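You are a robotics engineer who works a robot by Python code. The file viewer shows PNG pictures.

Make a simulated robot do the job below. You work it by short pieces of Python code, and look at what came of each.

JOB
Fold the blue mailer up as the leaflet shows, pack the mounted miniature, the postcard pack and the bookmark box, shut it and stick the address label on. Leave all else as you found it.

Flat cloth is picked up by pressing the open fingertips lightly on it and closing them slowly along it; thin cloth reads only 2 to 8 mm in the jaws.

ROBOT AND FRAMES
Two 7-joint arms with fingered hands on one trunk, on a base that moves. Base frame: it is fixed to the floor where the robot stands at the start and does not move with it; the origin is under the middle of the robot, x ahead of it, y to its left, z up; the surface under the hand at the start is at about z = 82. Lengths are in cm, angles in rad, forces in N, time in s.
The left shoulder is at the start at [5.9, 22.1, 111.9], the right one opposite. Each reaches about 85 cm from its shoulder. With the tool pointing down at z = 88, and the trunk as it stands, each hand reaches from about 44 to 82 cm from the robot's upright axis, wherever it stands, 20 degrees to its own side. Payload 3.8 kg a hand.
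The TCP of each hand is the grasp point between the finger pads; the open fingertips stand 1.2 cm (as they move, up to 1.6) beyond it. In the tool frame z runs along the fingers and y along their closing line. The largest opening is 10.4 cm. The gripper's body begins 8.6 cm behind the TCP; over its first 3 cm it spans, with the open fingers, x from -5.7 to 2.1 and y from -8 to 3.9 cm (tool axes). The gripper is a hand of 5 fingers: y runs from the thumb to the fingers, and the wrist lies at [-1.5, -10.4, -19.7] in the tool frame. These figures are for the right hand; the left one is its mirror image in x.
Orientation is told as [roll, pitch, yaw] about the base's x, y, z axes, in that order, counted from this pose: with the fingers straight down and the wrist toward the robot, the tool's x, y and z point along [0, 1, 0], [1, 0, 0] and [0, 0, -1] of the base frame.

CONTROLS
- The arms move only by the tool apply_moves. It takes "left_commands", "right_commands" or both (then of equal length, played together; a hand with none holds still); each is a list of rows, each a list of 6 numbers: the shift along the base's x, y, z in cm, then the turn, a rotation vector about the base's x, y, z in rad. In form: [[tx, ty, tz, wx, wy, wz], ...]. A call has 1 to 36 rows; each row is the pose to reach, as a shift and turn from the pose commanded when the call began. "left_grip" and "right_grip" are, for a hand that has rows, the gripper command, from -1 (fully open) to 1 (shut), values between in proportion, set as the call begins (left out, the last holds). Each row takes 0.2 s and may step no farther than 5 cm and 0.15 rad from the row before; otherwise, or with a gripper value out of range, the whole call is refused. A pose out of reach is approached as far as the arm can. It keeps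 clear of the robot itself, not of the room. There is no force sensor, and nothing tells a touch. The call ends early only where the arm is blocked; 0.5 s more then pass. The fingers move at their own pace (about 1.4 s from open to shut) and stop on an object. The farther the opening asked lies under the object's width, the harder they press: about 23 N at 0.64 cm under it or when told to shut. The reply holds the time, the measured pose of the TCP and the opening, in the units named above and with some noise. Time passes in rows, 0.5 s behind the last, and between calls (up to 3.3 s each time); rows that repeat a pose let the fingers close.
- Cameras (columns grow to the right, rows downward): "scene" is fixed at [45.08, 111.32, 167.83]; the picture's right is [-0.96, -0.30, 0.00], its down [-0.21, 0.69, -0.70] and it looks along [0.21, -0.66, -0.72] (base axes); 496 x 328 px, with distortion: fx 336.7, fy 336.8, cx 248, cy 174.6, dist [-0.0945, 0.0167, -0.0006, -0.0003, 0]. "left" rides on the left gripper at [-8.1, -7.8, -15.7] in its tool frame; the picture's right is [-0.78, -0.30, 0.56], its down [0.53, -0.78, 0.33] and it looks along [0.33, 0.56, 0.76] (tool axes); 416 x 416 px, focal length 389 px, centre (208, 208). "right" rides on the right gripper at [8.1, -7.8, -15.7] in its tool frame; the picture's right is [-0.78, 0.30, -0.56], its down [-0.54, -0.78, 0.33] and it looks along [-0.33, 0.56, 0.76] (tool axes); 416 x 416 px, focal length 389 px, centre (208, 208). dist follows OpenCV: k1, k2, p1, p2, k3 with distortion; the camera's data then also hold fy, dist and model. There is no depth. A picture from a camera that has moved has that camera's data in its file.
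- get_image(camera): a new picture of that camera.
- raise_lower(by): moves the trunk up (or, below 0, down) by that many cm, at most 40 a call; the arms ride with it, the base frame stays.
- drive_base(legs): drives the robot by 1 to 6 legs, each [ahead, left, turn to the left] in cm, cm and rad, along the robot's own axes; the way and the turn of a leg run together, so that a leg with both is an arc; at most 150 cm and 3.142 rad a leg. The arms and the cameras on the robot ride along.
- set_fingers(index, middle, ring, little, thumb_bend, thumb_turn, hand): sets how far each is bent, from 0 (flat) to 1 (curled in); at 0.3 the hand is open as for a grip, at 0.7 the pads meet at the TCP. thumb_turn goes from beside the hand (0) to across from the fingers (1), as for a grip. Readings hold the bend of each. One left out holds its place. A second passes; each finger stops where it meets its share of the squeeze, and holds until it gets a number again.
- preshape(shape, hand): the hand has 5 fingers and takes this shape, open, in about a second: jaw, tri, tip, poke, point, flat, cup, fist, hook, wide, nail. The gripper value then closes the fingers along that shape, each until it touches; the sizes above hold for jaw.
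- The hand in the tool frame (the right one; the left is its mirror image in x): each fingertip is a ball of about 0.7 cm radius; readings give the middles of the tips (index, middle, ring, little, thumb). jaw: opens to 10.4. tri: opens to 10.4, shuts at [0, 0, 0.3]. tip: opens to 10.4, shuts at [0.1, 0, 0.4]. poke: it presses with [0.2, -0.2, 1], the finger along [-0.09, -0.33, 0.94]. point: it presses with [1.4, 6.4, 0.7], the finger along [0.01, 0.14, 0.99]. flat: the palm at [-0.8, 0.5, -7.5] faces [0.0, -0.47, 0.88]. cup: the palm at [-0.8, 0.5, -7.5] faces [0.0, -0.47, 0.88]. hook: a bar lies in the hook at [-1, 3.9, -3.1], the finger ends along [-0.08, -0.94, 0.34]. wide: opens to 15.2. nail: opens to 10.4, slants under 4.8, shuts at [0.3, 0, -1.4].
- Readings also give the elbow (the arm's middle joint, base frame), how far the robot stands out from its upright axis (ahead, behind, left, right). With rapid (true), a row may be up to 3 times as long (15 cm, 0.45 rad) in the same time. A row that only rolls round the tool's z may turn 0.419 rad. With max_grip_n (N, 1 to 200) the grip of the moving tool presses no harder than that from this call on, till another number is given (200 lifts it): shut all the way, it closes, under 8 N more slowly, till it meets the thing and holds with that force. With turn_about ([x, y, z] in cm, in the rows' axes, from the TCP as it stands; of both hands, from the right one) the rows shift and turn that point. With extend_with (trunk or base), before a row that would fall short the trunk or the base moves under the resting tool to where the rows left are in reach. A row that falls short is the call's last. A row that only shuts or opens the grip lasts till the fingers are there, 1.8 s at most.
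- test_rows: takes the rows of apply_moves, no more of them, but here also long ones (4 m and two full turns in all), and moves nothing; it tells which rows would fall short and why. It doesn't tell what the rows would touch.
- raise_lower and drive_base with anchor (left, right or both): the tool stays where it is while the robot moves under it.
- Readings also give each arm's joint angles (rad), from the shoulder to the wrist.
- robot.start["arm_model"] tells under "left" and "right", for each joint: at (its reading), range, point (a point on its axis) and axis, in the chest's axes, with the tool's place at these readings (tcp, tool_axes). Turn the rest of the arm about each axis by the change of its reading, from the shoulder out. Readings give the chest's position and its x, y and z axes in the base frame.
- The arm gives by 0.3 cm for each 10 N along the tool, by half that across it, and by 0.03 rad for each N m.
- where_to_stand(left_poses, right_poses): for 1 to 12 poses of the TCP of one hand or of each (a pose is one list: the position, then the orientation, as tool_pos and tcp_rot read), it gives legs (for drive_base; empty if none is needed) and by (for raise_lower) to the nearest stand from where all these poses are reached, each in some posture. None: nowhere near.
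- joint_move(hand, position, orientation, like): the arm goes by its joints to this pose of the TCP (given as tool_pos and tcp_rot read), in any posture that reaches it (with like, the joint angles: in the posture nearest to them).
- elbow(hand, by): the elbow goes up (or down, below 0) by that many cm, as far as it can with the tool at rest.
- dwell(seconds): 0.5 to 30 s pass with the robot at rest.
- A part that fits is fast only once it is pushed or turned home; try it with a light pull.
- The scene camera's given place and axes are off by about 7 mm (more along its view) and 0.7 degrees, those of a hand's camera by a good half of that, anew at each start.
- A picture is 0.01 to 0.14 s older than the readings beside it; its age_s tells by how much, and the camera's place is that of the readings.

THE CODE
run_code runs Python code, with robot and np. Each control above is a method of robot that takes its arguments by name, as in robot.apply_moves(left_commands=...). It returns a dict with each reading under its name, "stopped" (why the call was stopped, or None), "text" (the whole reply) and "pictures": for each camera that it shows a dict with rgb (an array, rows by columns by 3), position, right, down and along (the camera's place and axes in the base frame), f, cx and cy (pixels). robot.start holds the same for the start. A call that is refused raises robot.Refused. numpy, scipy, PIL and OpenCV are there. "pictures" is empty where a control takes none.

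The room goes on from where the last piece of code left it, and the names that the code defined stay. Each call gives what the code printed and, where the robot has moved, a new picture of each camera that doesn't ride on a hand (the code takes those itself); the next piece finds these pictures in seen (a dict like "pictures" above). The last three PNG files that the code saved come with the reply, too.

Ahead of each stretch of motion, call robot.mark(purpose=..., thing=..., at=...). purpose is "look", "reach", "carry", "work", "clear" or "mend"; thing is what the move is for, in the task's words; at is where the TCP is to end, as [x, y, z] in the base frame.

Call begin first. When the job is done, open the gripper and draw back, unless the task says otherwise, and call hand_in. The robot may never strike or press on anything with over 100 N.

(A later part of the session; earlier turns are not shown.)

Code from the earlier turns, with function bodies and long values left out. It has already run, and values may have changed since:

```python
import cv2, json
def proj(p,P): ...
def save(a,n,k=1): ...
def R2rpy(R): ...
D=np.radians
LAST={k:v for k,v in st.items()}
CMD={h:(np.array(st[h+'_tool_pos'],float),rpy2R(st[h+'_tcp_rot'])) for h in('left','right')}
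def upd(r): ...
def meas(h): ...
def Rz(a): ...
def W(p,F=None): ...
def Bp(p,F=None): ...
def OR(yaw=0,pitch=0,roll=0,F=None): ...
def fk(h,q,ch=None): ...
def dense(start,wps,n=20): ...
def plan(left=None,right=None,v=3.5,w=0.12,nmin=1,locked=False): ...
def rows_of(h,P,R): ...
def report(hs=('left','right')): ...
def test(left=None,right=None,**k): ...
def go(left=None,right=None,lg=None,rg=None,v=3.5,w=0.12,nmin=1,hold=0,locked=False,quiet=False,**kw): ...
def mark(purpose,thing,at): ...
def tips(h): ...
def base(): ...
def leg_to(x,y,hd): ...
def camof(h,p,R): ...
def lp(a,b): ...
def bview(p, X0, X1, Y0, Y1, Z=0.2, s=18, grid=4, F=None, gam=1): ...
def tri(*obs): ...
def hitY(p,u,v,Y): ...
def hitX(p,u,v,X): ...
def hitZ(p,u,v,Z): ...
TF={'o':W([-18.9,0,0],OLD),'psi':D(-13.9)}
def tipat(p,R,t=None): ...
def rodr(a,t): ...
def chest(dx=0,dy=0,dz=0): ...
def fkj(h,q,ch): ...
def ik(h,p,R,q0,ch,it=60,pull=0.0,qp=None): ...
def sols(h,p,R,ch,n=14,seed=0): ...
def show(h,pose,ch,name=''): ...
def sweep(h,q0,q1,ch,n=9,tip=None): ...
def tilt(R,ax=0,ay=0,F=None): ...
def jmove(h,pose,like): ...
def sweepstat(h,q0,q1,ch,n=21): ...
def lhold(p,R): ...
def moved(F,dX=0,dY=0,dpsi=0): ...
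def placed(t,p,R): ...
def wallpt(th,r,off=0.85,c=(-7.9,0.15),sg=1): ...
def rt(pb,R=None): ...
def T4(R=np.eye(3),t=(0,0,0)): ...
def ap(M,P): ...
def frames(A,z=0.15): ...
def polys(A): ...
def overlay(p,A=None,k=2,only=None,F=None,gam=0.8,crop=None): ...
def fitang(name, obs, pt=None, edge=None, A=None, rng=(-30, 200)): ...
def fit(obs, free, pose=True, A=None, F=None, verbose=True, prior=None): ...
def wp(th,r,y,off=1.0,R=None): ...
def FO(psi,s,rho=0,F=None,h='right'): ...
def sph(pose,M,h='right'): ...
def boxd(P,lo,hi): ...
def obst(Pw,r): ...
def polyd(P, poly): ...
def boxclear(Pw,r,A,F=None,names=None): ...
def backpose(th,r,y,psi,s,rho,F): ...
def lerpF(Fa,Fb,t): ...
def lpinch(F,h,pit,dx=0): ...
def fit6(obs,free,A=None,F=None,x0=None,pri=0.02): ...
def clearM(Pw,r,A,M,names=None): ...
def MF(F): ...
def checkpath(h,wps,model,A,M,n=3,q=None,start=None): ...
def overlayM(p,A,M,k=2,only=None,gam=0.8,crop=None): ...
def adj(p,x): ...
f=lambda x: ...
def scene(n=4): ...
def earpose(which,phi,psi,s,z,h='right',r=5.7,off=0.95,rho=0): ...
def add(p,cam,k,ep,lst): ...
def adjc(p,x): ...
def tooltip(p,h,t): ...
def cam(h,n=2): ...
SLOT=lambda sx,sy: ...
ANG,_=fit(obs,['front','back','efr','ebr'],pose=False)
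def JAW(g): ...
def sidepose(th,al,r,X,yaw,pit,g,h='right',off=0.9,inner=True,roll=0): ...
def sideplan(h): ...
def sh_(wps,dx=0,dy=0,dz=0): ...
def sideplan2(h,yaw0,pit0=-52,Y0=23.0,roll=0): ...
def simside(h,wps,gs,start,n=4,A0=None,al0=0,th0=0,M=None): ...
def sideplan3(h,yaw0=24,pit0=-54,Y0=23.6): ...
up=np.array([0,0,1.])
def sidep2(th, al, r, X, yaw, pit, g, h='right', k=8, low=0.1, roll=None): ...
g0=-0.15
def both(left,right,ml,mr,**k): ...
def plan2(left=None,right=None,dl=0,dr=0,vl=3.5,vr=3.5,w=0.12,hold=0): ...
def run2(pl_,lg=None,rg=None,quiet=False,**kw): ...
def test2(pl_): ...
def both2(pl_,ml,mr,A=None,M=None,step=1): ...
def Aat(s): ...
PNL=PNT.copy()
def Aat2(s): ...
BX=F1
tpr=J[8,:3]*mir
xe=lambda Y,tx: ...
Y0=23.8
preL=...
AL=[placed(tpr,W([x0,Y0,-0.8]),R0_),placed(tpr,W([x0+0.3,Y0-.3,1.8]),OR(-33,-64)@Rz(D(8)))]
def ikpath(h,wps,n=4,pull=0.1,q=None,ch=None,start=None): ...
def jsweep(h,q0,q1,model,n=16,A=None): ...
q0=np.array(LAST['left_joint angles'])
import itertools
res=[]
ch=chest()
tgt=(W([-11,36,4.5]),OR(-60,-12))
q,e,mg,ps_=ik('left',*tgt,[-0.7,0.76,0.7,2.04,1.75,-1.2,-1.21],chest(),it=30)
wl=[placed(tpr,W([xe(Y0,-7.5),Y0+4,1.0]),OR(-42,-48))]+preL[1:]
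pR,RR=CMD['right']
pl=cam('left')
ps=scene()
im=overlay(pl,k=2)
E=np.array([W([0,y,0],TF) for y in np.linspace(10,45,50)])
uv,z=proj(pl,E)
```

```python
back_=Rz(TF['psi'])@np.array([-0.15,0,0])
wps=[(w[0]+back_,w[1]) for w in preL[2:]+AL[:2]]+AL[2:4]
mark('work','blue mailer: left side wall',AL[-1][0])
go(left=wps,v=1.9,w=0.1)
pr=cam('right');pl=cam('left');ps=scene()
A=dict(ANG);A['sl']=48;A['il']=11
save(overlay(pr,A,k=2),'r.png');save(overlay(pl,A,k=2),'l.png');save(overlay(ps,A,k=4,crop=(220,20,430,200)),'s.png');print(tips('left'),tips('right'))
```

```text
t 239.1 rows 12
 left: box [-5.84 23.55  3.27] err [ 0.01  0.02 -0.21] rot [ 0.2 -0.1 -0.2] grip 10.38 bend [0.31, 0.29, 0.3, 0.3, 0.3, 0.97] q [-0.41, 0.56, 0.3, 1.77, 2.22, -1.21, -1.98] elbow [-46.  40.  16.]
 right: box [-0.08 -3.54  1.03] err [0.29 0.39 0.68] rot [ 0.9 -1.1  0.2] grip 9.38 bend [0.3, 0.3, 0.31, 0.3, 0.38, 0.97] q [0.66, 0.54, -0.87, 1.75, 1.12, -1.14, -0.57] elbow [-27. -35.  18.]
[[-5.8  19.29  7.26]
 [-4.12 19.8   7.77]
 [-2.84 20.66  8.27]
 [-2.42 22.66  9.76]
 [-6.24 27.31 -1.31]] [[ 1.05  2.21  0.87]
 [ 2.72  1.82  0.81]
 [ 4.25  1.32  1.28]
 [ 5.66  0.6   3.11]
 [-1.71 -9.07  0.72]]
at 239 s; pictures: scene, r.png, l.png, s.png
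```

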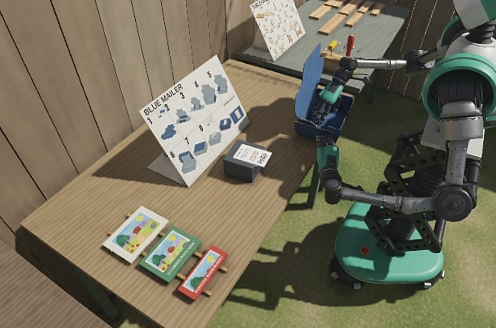

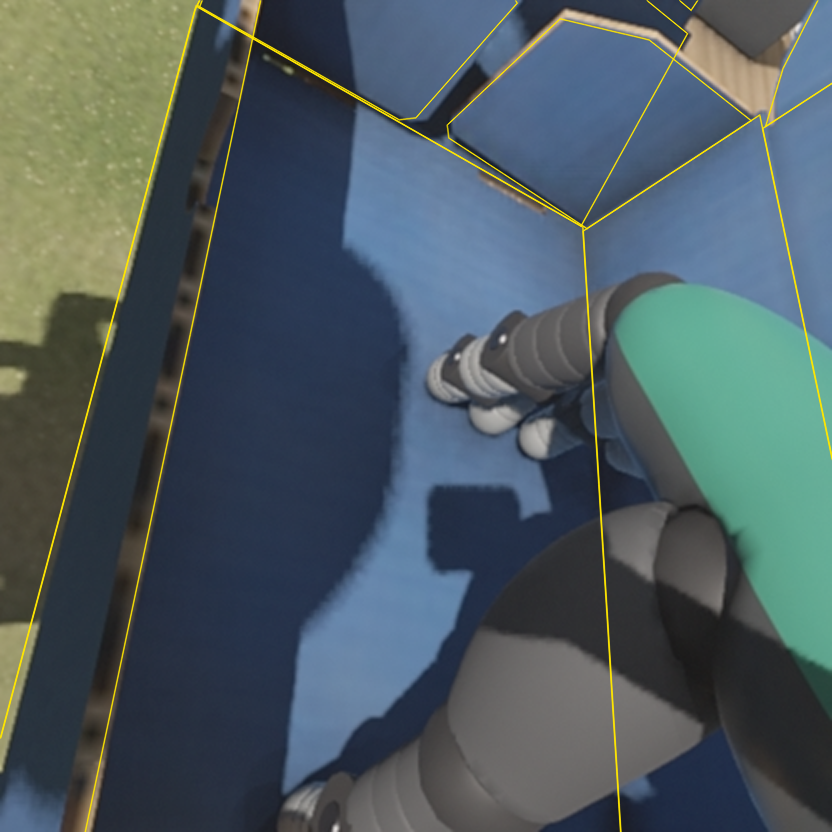

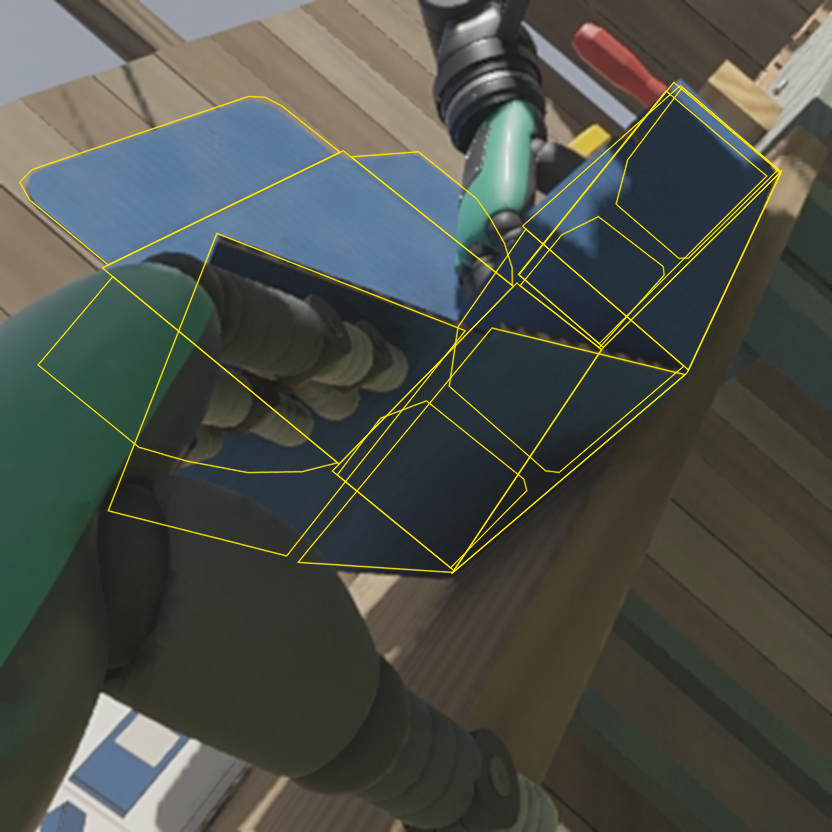

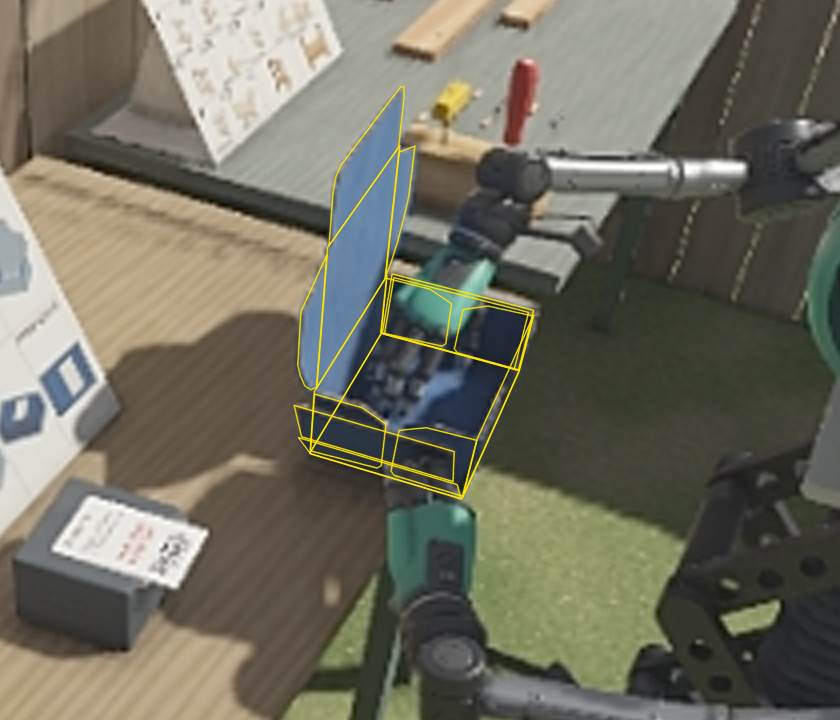

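```python
BL=[sidepose(89,36,5.4,-2.0,88,-23,g0,'left'),sidepose(90,62,5.4,-1.7,90,-15,g0,'left'),sidepose(90,90,5.25,-1.5,90,-7,g0,'left'),sidepose(90,115,5.2,-1.5,90,-2,g0,'left')]
RL90=OR(-90,0)
PR,rr=sph(meas('right'),JAW(-1))
for al,w in zip((36,62,90,115),BL):
    PL,rl=sph(w,JAW(g0),'left');A=dict(ANG);A['sl']=90;A['il']=al
    print(al,(np.linalg.norm(PR[:,None]-PL[None],axis=2)-rr[:,None]-rl[None]).min().round(1),clearM(PR,rr,A,MF(BX),['il']),clearM(PL,rl,A,MF(BX),['lid','dl']),obst(PL,rl)['stand'])
if test(left=AL[4:]+BL+[(W([-0.85,11.6,2.85]),RL90)]):
    ok=go(left=AL[4:],v=2,w=0.11,quiet=True)
    if ok:
        mark('work','blue mailer: roll left inner panel over the ears',BL[-1][0])
        go(left=BL,lg=g0,v=1.8,w=0.1)
    pr=cam('right');pl=cam('left');ps=scene()
    A=dict(ANG);A['sl']=90;A['il']=110
    save(overlay(pr,A,k=2),'r.png');save(overlay(pl,A,k=2),'l.png');save(overlay(ps,A,k=4,crop=(220,20,430,200)),'s.png');print(tips('left'),tips('right'))
```

```text
36 8.7 {} {} 15.0
62 5.9 {} {} 16.6
90 3.3 {'il': (2.0, 2)} {} 17.8
115 2.2 {'il': (1.1, 2)} {} 17.7
12 rows: every row is in reach
left fingertips at the last pose, as now bent (base frame): [[45.8, -0.6, 84.7], [47.4, -1.1, 84.6], [49.0, -1.4, 84.9], [50.6, -1.4, 86.9], [48.2, 10.8, 84.8]]
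t 245.0 rows 8
 left: box [-0.91  9.87  7.13] err [-0.03 -0.07  0.13] rot [ 0.1  0.1 -0.1] grip 5.98 bend [0.46, 0.47, 0.47, 0.47, 0.47, 1.0] q [0.59, 0.81, -0.64, 1.9, 1.44, -1.3, -0.81] elbow [-24.  42.  21.]
 right: box [-0.07 -3.56  1.04] err [0.3  0.37 0.69] rot [ 1.  -1.1  0.2] grip 9.33 bend [0.3, 0.3, 0.31, 0.3, 0.38, 0.97] q [0.66, 0.54, -0.87, 1.75, 1.12, -1.14, -0.57] elbow [-27. -35.  17.]
[[-1.58  5.94  6.85]
 [ 0.14  6.22  6.86]
 [ 1.75  6.01  7.19]
 [ 3.21  5.9   8.46]
 [-0.89 13.52  6.77]] [[ 1.07  2.19  0.88]
 [ 2.74  1.8   0.82]
 [ 4.26  1.3   1.3 ]
 [ 5.68  0.58  3.13]
 [-1.77 -8.98  0.78]]
at 245 s; pictures: scene, r.png, l.png, s.png
```

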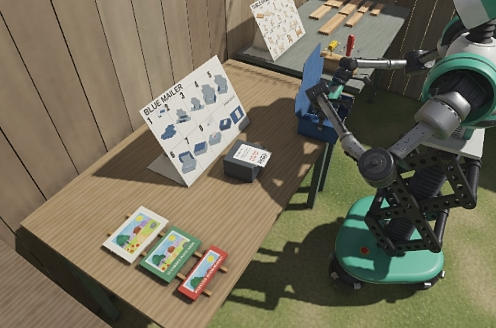

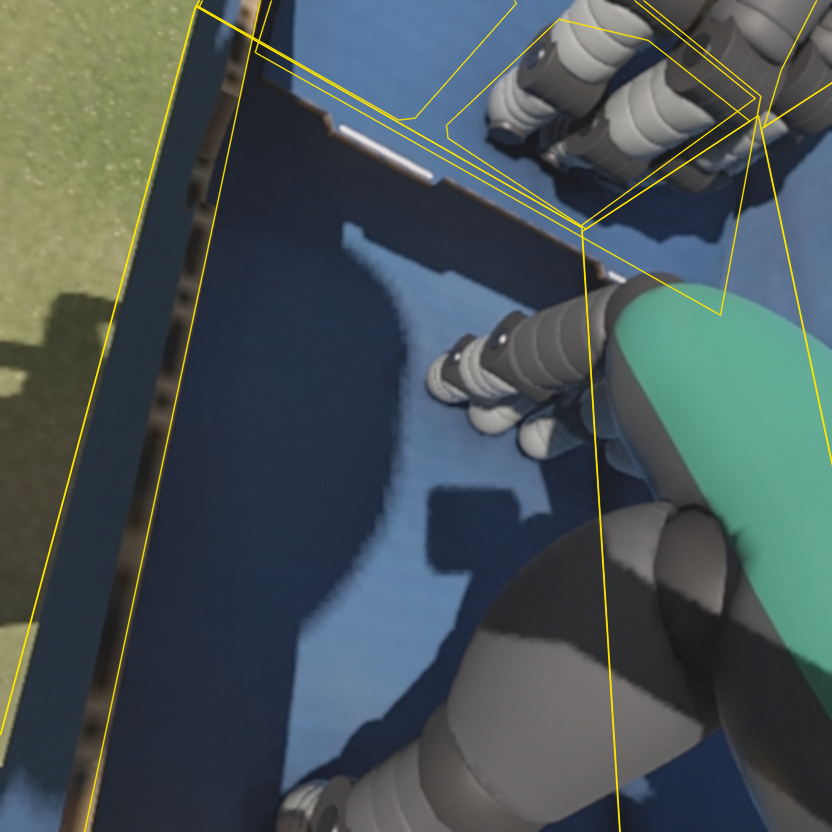

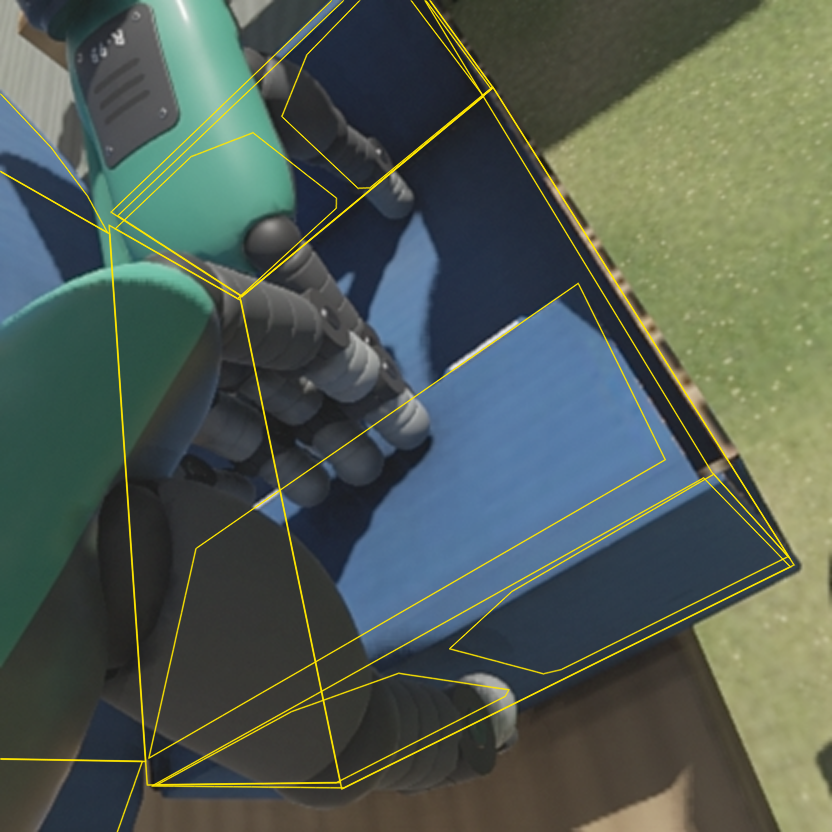

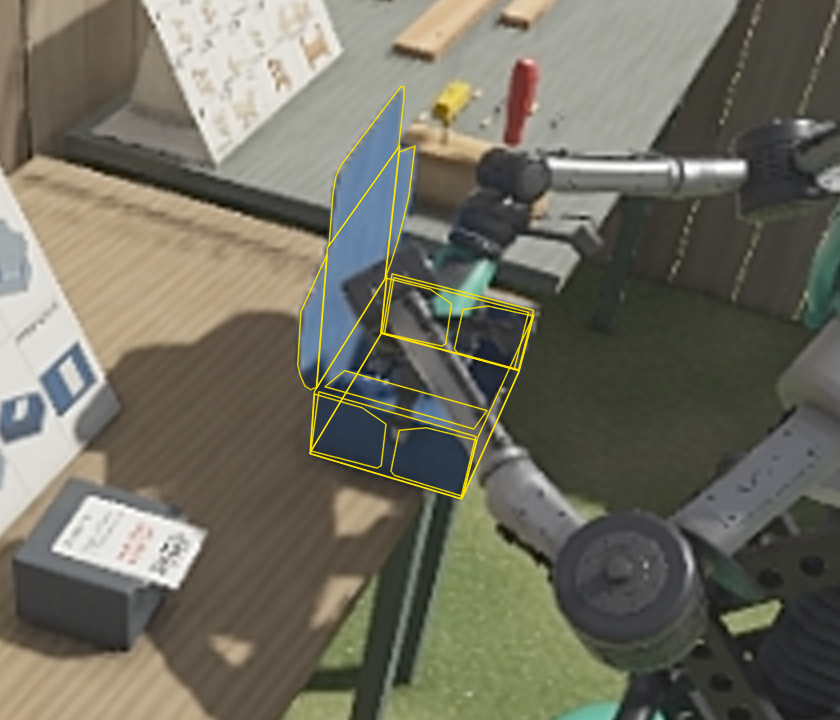

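```python
go(left=[(W([-0.85,9.65,5.6]),RL90),(W([-0.85,9.98,4.55]),RL90)],lg=0.1,v=1.3,quiet=True)
go(left=[(W([-0.85,10.8,3.2]),RL90)],lg=0.44,v=1.0,quiet=True)
go(left=[(W([-0.85,11.7,2.8]),RL90)],lg=1,v=0.4,hold=10)
pr=cam('right',4);pl=cam('left')
A=dict(ANG);A['sl']=90;A['il']=180
save(overlay(pl,A,k=2,only=['base','front']),'l.png');print(tips('left'))
save(overlay(pr,A,k=5,only=['x'],gam=0.6,crop=(110,0,330,150)),'z.png')
```

```text
t 251.8 rows 14
 left: box [-0.71 11.36  3.06] err [ 0.14 -0.34  0.26] rot [-0.5 -0.1 -0.1] grip 2.38 bend [0.6, 0.6, 0.61, 0.64, 0.62, 1.0] q [0.54, 0.82, -0.66, 1.84, 1.42, -1.25, -0.9] elbow [-25.  42.  21.]
 right: box [-0.07 -3.55  1.04] err [0.3  0.38 0.69] rot [ 1.  -1.2  0.2] grip 9.33 bend [0.3, 0.3, 0.31, 0.3, 0.38, 0.97] q [0.66, 0.54, -0.87, 1.75, 1.12, -1.14, -0.57] elbow [-27. -35.  18.]
[[-1.43  9.37  2.6 ]
 [ 0.26  9.4   2.87]
 [ 1.92  9.49  3.1 ]
 [ 3.4   9.7   4.25]
 [-0.72 12.77  2.93]]
at 252 s; pictures: scene, l.png, z.png
```

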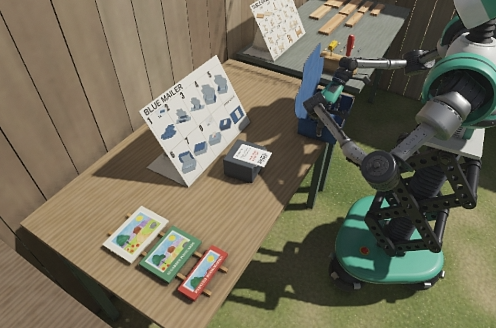

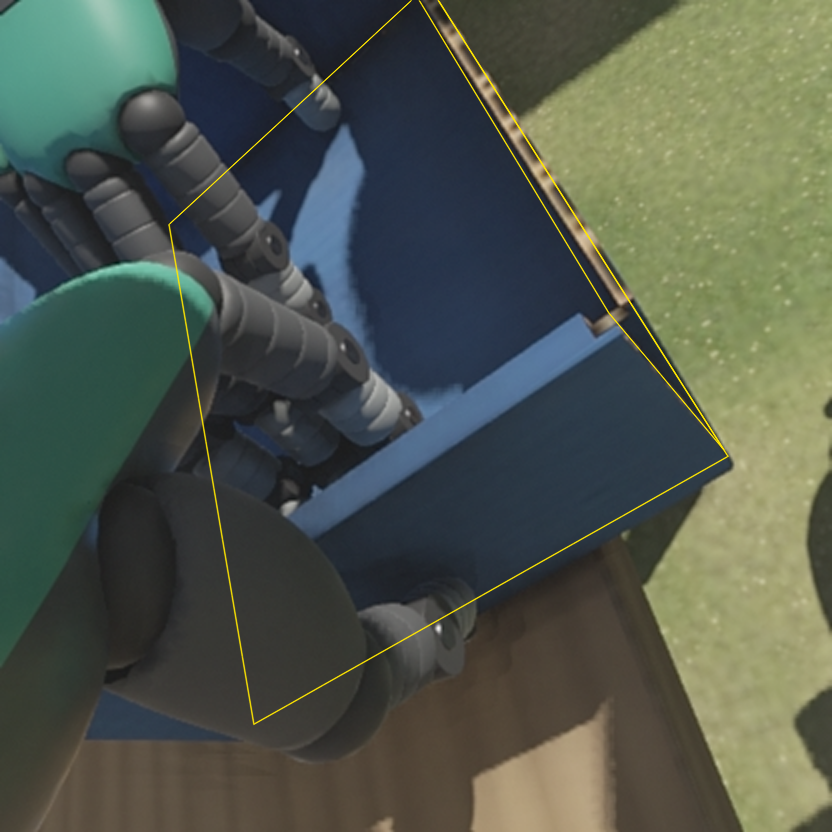

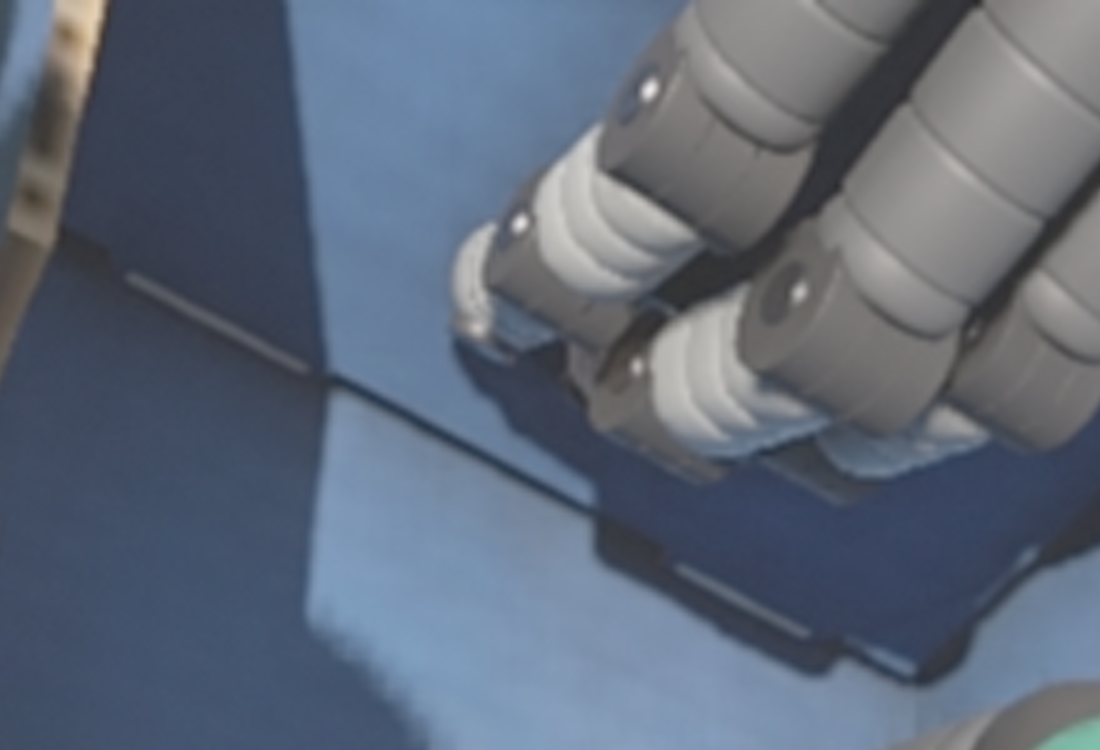

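```python
r=upd(robot.dwell(seconds=2.0));report(['left']);print(tips('left'))
pr=cam('right',4);save(overlay(pr,A,k=5,only=['x'],gam=0.6,crop=(110,0,330,150)),'z.png')
```

```text
left: box [-0.87 11.73  2.97] err [-0.02  0.03  0.17] rot [-0.3 -0.  -0.2] grip 1.89 bend [0.64, 0.64, 0.64, 0.66, 0.64, 1.0] q [0.54, 0.82, -0.66, 1.84, 1.42, -1.26, -0.9] elbow [-25.  42.  20.]
[[-1.33 10.21  2.6 ]
 [ 0.21 10.16  2.65]
 [ 1.81 10.12  3.13]
 [ 3.32 10.33  4.2 ]
 [-0.84 12.88  2.86]]
at 256 s; pictures: scene, z.png
```

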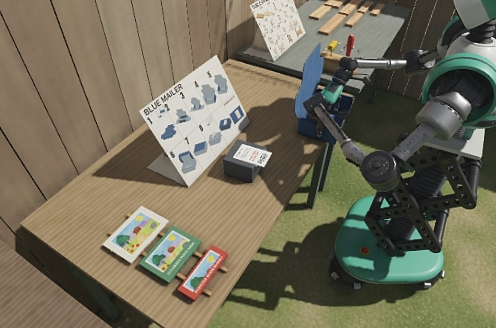

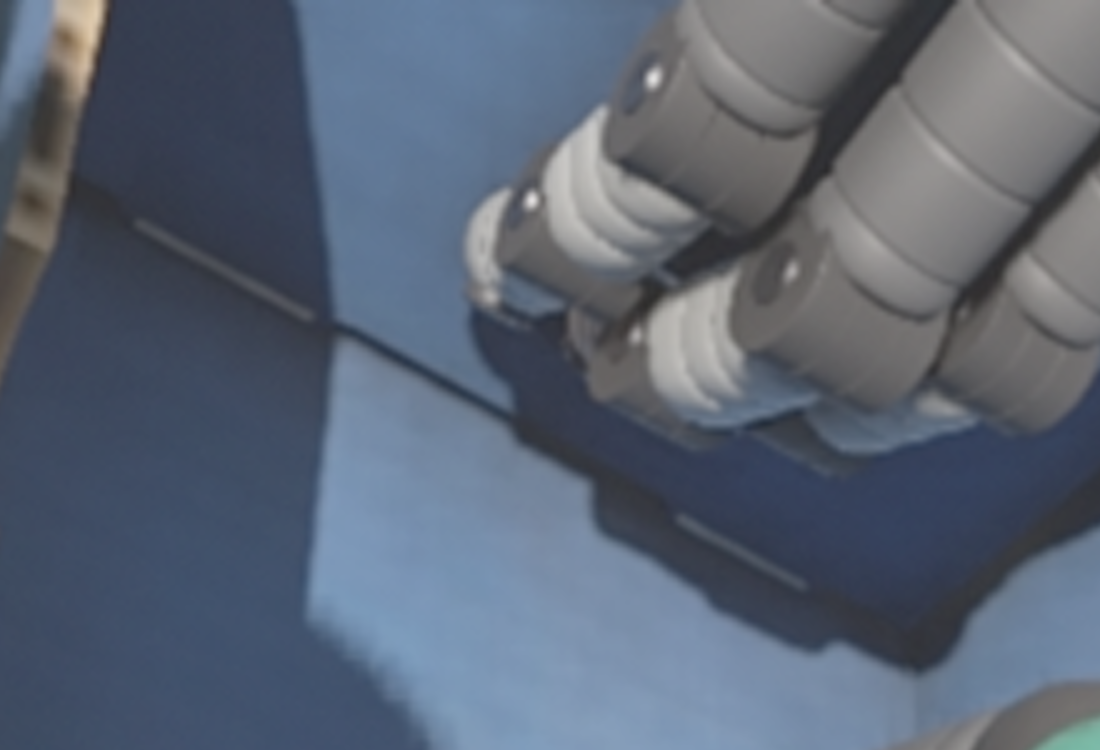

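```python
ps=scene(10)
save(overlay(ps,k=8,only=['x'],crop=(90,195,240,310),gam=1),'g.png')
save(bview(ps,-2,56,70,122,Z=2.5,s=17,grid=5,F=TF),'g2.png')
pr=cam('right',4);save(overlay(pr,A,k=5,only=['x'],gam=0.6,crop=(110,0,330,150)),'z.png')
print(Bp(ps['position'],TF))
```

```text
[-24.36958864 125.06856886  85.89716703]
at 260 s; pictures: g.png, g2.png, z.png
```

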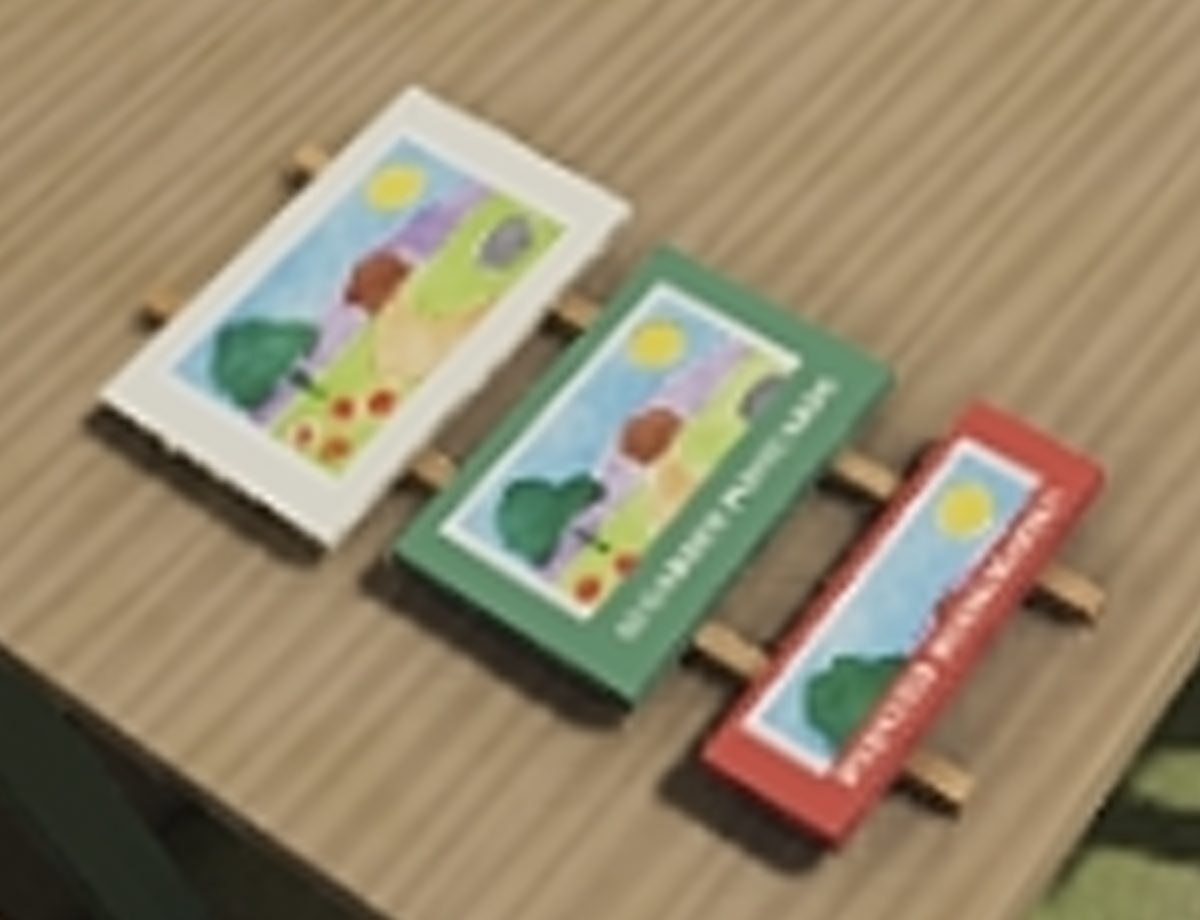

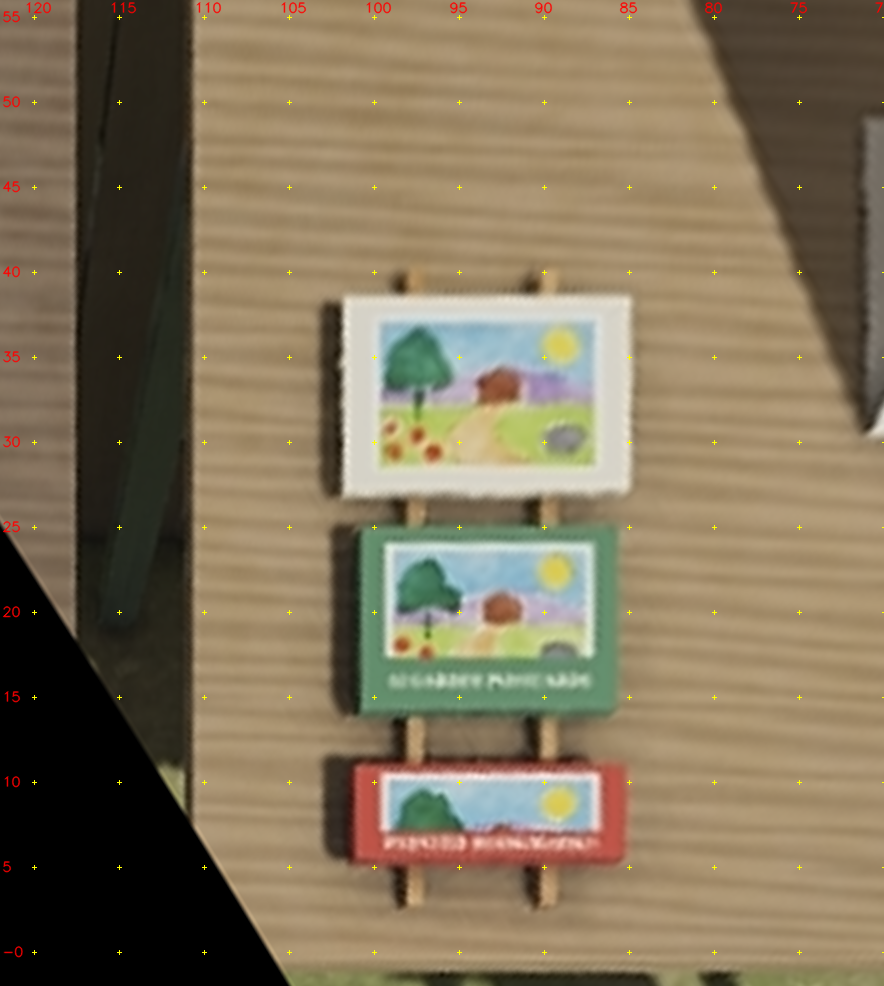

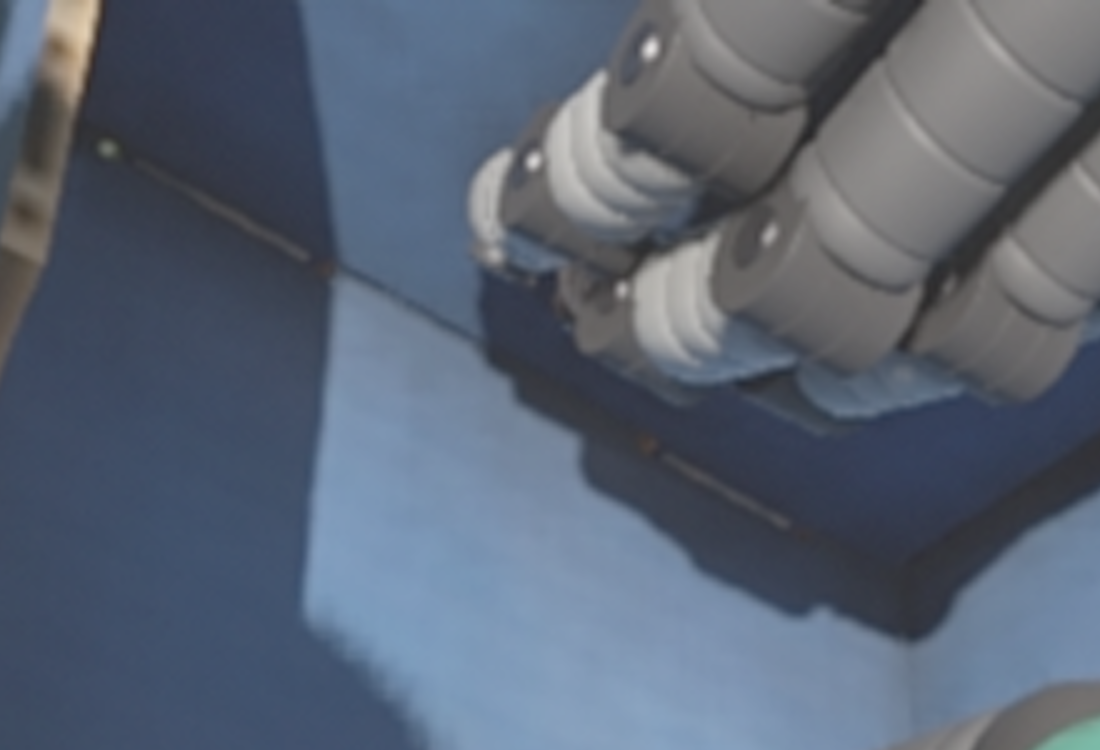

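```python
ANG.update(sl=90,il=180,efl=90,ebl=90)
im=overlay(ps,k=4,only=['x'],gam=0.7,crop=(290,60,496,310))
def drawP(im,p,P,k,off,col):
    uv,z=proj(p,np.array(P))
    for u in uv: cv2.circle(im,tuple(np.round((u-off)*k).astype(int)),2,col,-1)
im=np.ascontiguousarray(im)
for Z,col in ((0,(255,0,0)),(-30,(0,0,255)),(-55,(255,255,0))):
    drawP(im,ps,[W([-38.1+x,8.7+y,Z],TF) for x in (0,10,20,30) for y in np.linspace(-20,20,9)],4,np.array([290,60]),col)
save(im,'b.png')
print(robot.start['text'][:2500])
R0T=OR(0,0,0,TF)
def pose6(p,R): return [float(x) for x in p]+[float(x) for x in R2rpy(R)]
Lp=[(W([32.7,93,1.5],TF),R0T),(W([32.7,93,8],TF),R0T),(W([8,93,3],TF),R0T),(W([10.3,26.5,1.2],TF),R0T),(W([9,26.5,12],TF),R0T)]
print(robot.where_to_stand(left_poses=[pose6(*p) for p in Lp])['text'])
```

```text
time_s: 0.0
left_tool_pos: [31.52, 41.58, 109.19]
left_tcp_rot: [0.0, 0.0, 0.0]
left_grip_width: 10.38
left_shape: jaw
left_bend: [0.3, 0.3, 0.3, 0.3, 0.3, 0.97]
left_fingertips: [[-0.62, 5.85, 0.27], [1.15, 5.85, 0.48], [2.82, 6.06, 0.03], [4.27, 5.69, -1.96], [-0.07, -5.93, 0.25]]
left_joint angles: [0.059, 1.075, 1.107, 2.295, 1.478, -2.011, 0.298]
left_elbow: [5.8, 48.95, 100.17]
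right_tool_pos: [42.84, 5.25, 110.57]
right_tcp_rot: [-0.001, 0.0, 0.0]
right_grip_width: 10.36
right_shape: jaw
right_bend: [0.3, 0.3, 0.3, 0.3, 0.3, 0.97]
right_fingertips: [[0.53, 5.88, 0.25], [-1.13, 5.9, 0.4], [-2.79, 5.9, -0.04], [-4.21, 5.69, -1.86], [-0.03, -5.89, 0.13]]
right_joint angles: [1.965, 0.272, -1.22, 1.89, -1.904, 1.901, -1.653]
right_elbow: [34.02, -27.22, 119.45]
trunk travel left (down, up): [-20.0, 25.6]
robot x, y, heading: [-0.22, -0.18, -0.003]
stands out: [50.4, 31.6, 55.7, 33.4]
chest position: [1.88, 0.07, 112.65]
chest axes: [[0.9851, 0.0, -0.1721], [0.0, 1.0, -0.0001], [0.1721, 0.0001, 0.9851]]
legs: [[15.0, 30.0, 0.0], [0.0, 0.0, -0.262]]
by: -10.0
at 262 s; pictures: scene, b.png
```

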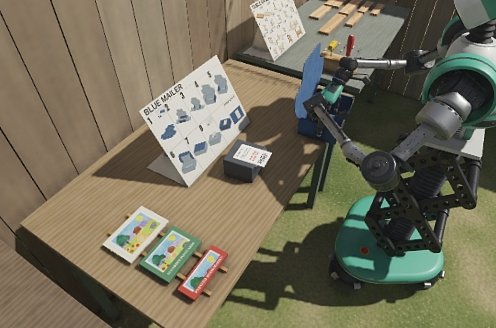

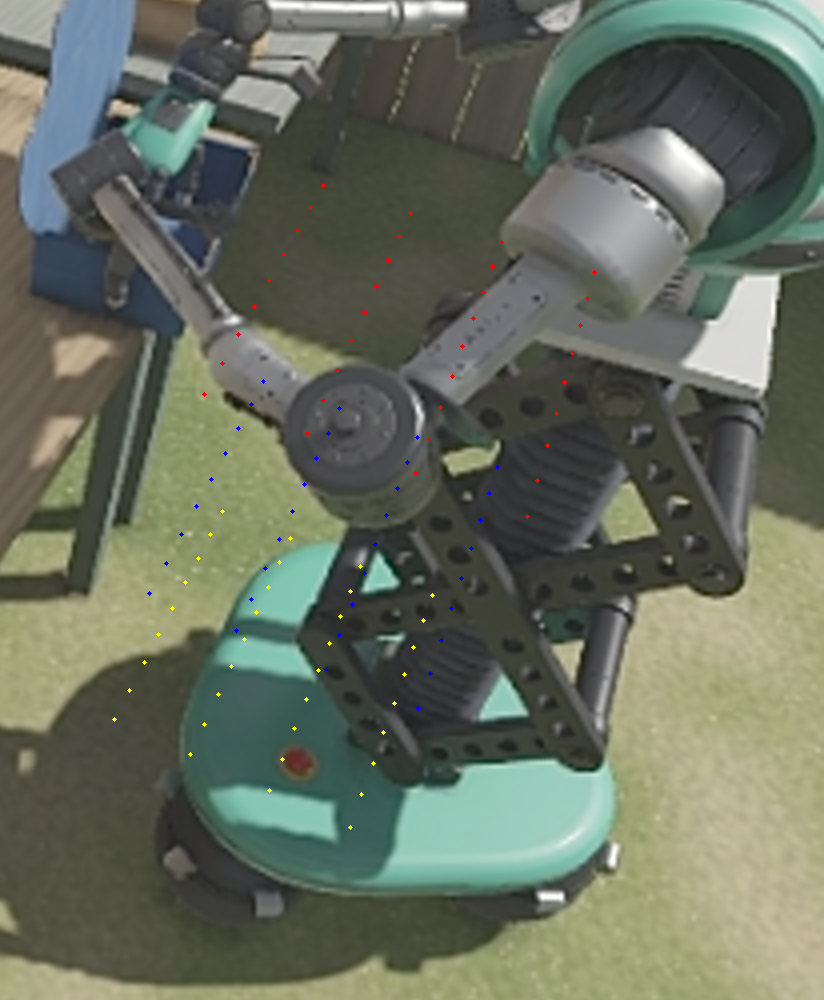

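```python
def chestat(X,Y,dz=0,dh=0):
    b=base();c0,Rc=chest();o=W([X,Y,0],TF);hd=TF['psi']+D(dh)
    loc=Rz(-b[2])@(c0-np.array([b[0],b[1],0]));return np.array([o[0],o[1],0])+Rz(hd)@loc+[0,0,dz],Rz(hd-b[2])@Rc
qL=np.array(LAST['left_joint angles'])
for X,Y,dz,dh in ((-29,42,0,0),(-29,46,0,0),(-29,50,0,0),(-29,44,-5,0),(-29,48,-5,0),(-29,44,-5,8),(-33,48,-5,0)):
    ch=chestat(X,Y,dz,dh);q=np.array([0.3,0.9,0.2,1.8,1.4,-1.4,0.2]);s=''
    for p in ([10.3,26.5,1.2],[9,26.5,12],[8,60,14],[8,93,3],[20,93,3],[32.7,93,9],[32.7,93,1.5]):
        q,e,mg,ps_=ik('left',W(p,TF),R0T,q,ch,it=50,pull=0.3)
        s+=f' |{np.linalg.norm(ps_[5]-ps_[1]):.0f} e{e:.0f} m{mg:.2f} q2 {q[1]:.1f} q4 {q[3]:.1f} q6 {q[5]:.1f}'
    print((X,Y,dz,dh),s)
```

```text
(-29, 42, 0, 0)  |48 e0 m0.35 q2 -0.1 q4 1.6 q6 -1.6 |44 e0 m0.36 q2 -0.0 q4 1.7 q6 -1.7 |25 e2 m0.00 q2 1.3 q4 2.5 q6 -1.4 |41 e0 m0.62 q2 1.8 q4 1.9 q6 -0.3 |49 e0 m0.99 q2 1.5 q4 1.5 q6 -0.6 |57 e0 m0.95 q2 1.0 q4 1.0 q6 -0.9 |59 e0 m0.78 q2 0.9 q4 0.8 q6 -0.8
(-29, 46, 0, 0)  |51 e0 m0.23 q2 -0.2 q4 1.4 q6 -1.6 |48 e0 m0.23 q2 -0.2 q4 1.6 q6 -1.6 |25 e0 m0.00 q2 1.1 q4 2.5 q6 -1.5 |38 e0 m0.51 q2 1.8 q4 2.0 q6 -0.3 |47 e0 m0.87 q2 1.5 q4 1.6 q6 -0.6 |56 e0 m1.08 q2 1.0 q4 1.1 q6 -0.9 |57 e0 m0.96 q2 0.9 q4 1.0 q6 -0.8
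(-29, 50, 0, 0)  |54 e0 m0.08 q2 -0.3 q4 1.2 q6 -1.6 |51 e0 m0.09 q2 -0.3 q4 1.4 q6 -1.6 |26 e0 m0.04 q2 0.9 q4 2.5 q6 -1.5 |36 e0 m0.40 q2 1.8 q4 2.1 q6 -0.4 |45 e0 m0.77 q2 1.4 q4 1.7 q6 -0.6 |54 e0 m1.08 q2 1.0 q4 1.3 q6 -0.9 |56 e0 m1.09 q2 0.9 q4 1.1 q6 -0.8
(-29, 44, -5, 0)  |48 e0 m0.31 q2 -0.1 q4 1.6 q6 -1.7 |46 e0 m0.29 q2 -0.1 q4 1.7 q6 -1.6 |25 e2 m0.00 q2 1.2 q4 2.5 q6 -1.5 |38 e0 m0.49 q2 1.9 q4 2.0 q6 -0.4 |46 e0 m0.86 q2 1.5 q4 1.7 q6 -0.7 |56 e0 m1.00 q2 1.0 q4 1.1 q6 -1.0 |57 e0 m0.99 q2 1.0 q4 1.0 q6 -0.9
(-29, 48, -5, 0)  |51 e0 m0.17 q2 -0.2 q4 1.4 q6 -1.6 |49 e0 m0.15 q2 -0.2 q4 1.5 q6 -1.6 |25 e0 m0.00 q2 1.0 q4 2.5 q6 -1.5 |35 e0 m0.38 q2 1.9 q4 2.1 q6 -0.5 |44 e0 m0.75 q2 1.5 q4 1.8 q6 -0.7 |54 e0 m1.00 q2 1.1 q4 1.2 q6 -1.0 |55 e0 m1.13 q2 1.0 q4 1.2 q6 -0.9
(-29, 44, -5, 8)  |50 e0 m0.17 q2 -0.2 q4 1.5 q6 -1.6 |48 e0 m0.16 q2 -0.2 q4 1.6 q6 -1.5 |27 e0 m0.07 q2 1.0 q4 2.4 q6 -1.4 |40 e0 m0.57 q2 1.7 q4 1.9 q6 -0.6 |49 e0 m0.97 q2 1.3 q4 1.5 q6 -0.8 |58 e0 m0.86 q2 0.8 q4 0.9 q6 -1.0 |60 e0 m0.75 q2 0.7 q4 0.8 q6 -0.9
(-33, 48, -5, 0)  |53 e0 m0.16 q2 -0.2 q4 1.3 q6 -1.6 |51 e0 m0.17 q2 -0.2 q4 1.4 q6 -1.5 |29 e0 m0.13 q2 1.0 q4 2.4 q6 -1.5 |38 e0 m0.49 q2 1.8 q4 2.0 q6 -0.5 |47 e0 m0.91 q2 1.4 q4 1.6 q6 -0.8 |58 e0 m0.95 q2 0.9 q4 1.0 q6 -1.0 |59 e0 m0.85 q2 0.8 q4 0.9 q6 -0.9
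at 262 s; pictures: none, as the robot has not moved
```

```python
BT={'o':W([10.3,28.3,0],TF),'psi':TF['psi']}
def carry(pose,Fa,Fb,dz=0):
    return (W(Bp(pose[0],Fa),Fb)+[0,0,dz],Rz(Fb['psi']-Fa['psi'])@pose[1])
Ldrag=[carry(CMD['left'],BX,lerpF(BX,BT,0.12),0.25),carry(CMD['left'],BX,lerpF(BX,BT,0.88),0.25),carry(CMD['left'],BX,BT,0.0)]
parkR=(W([0,-26,11],TF),OR(72,0,0,TF))
Rout=[(W([-0.3,-3.7,5]),OR(72,0)),(W([-0.5,-4.5,10.3]),OR(72,0)),(W([-1.5,-14,11.5]),OR(70,0)),parkR]
P1=plan2(Ldrag,Rout,dl=4,vl=2.6,vr=4)
out,N=P1
for i in range(N):
    a=(out['left'][0][i],out['left'][1][i]);b=(out['right'][0][i],out['right'][1][i])
    t=np.clip(np.linalg.norm(a[0]-CMD['left'][0])/np.linalg.norm(Ldrag[-1][0]-CMD['left'][0]),0,1)
    A_,ra=sph(a,JAW(0.8),'left');B_,rb=sph(b,JAW(-1),'right')
    print(i,round(t,2),{k:v for k,v in clearM(B_,rb,ANG,MF(lerpF(BX,BT,t))).items() if v[0]<1.5},{k:v for k,v in obst(B_,rb).items() if v<6},{k:v for k,v in obst(A_,ra).items() if v<6})
test2(P1)
save(bview(ps,-2,36,36,72,Z=8.3,s=22,grid=2,F=TF),'g2.png')
```

```text
0 0.0 {'base': (1.0, 4), 'efr': (1.4, 16), 'ir': (0.9, 16)} {} {}
1 0.0 {'efr': (1.4, 16), 'ir': (0.9, 16)} {} {}
2 0.0 {} {} {}
3 0.0 {} {} {}
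4 0.08 {} {} {}
5 0.22 {} {} {}
6 0.36 {} {} {}
7 0.51 {} {} {}
8 0.65 {} {} {}
9 0.79 {} {} {'stand': 5.3}
10 0.94 {} {} {'stand': 2.8}
11 1.0 {} {} {'stand': 1.7}
12 rows: every row is in reach
left
at 264 s; pictures: scene, g2.png
```

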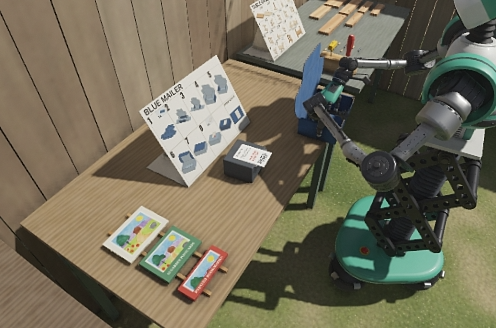

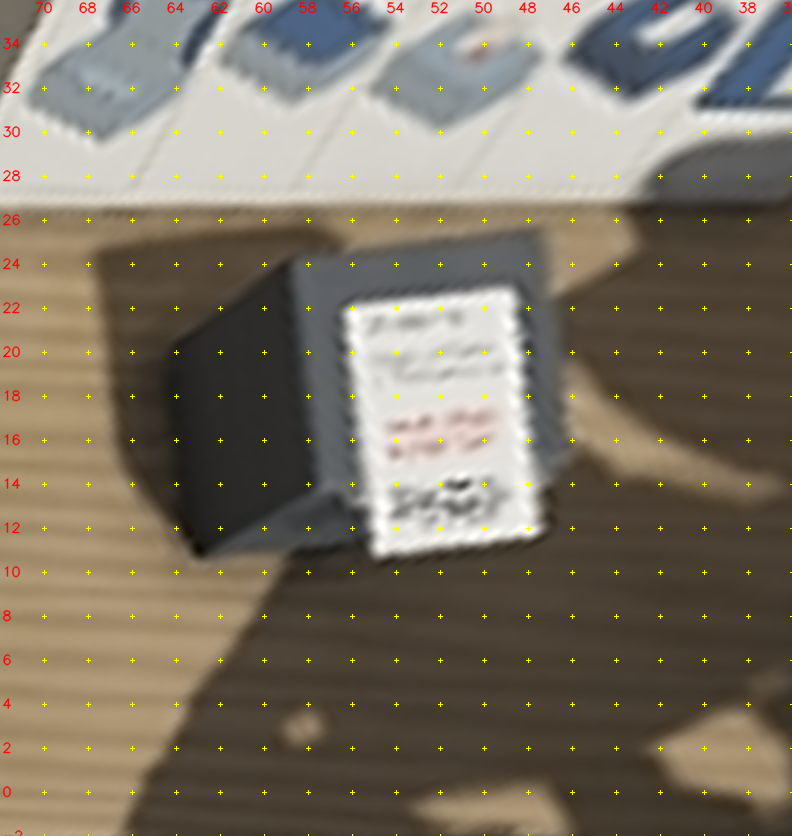

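```python
mark('carry','blue mailer',Ldrag[-1][0])
if run2(P1):
    BX=BT
    pr=cam('right');pl=cam('left');ps=scene()
    save(overlay(pr,k=2),'r.png');save(overlay(pl,k=2),'l.png');save(overlay(ps,k=4,crop=(200,20,410,200)),'s.png');print(tips('left'))
```

```text
t 267.6 rows 12
 left: box [ 6.76 28.17  2.94] err [ 0.3  -0.14  0.14] rot [-0.4 -0.1  0.3] grip 0.79 bend [0.69, 0.68, 0.69, 0.7, 0.67, 1.0] q [0.67, 0.89, -0.56, 1.35, 1.65, -1.49, -1.44] elbow [-23.  44.  24.]
 right: box [ -8.62 -36.6   11.16] err [-0.14  0.07  0.16] rot [ 0.1 -0.1  0.4] grip 10.38 bend [0.3, 0.3, 0.3, 0.3, 0.3, 0.97] q [0.11, 1.75, -0.37, 1.9, 2.32, -0.92, -1.33] elbow [-42. -50.  43.]
[[-1.34 10.56  2.62]
 [ 0.57 10.55  2.67]
 [ 2.28 10.62  3.07]
 [ 3.6  10.61  4.16]
 [-0.59 12.47  2.81]]
at 268 s; pictures: scene, r.png, l.png, s.png
```

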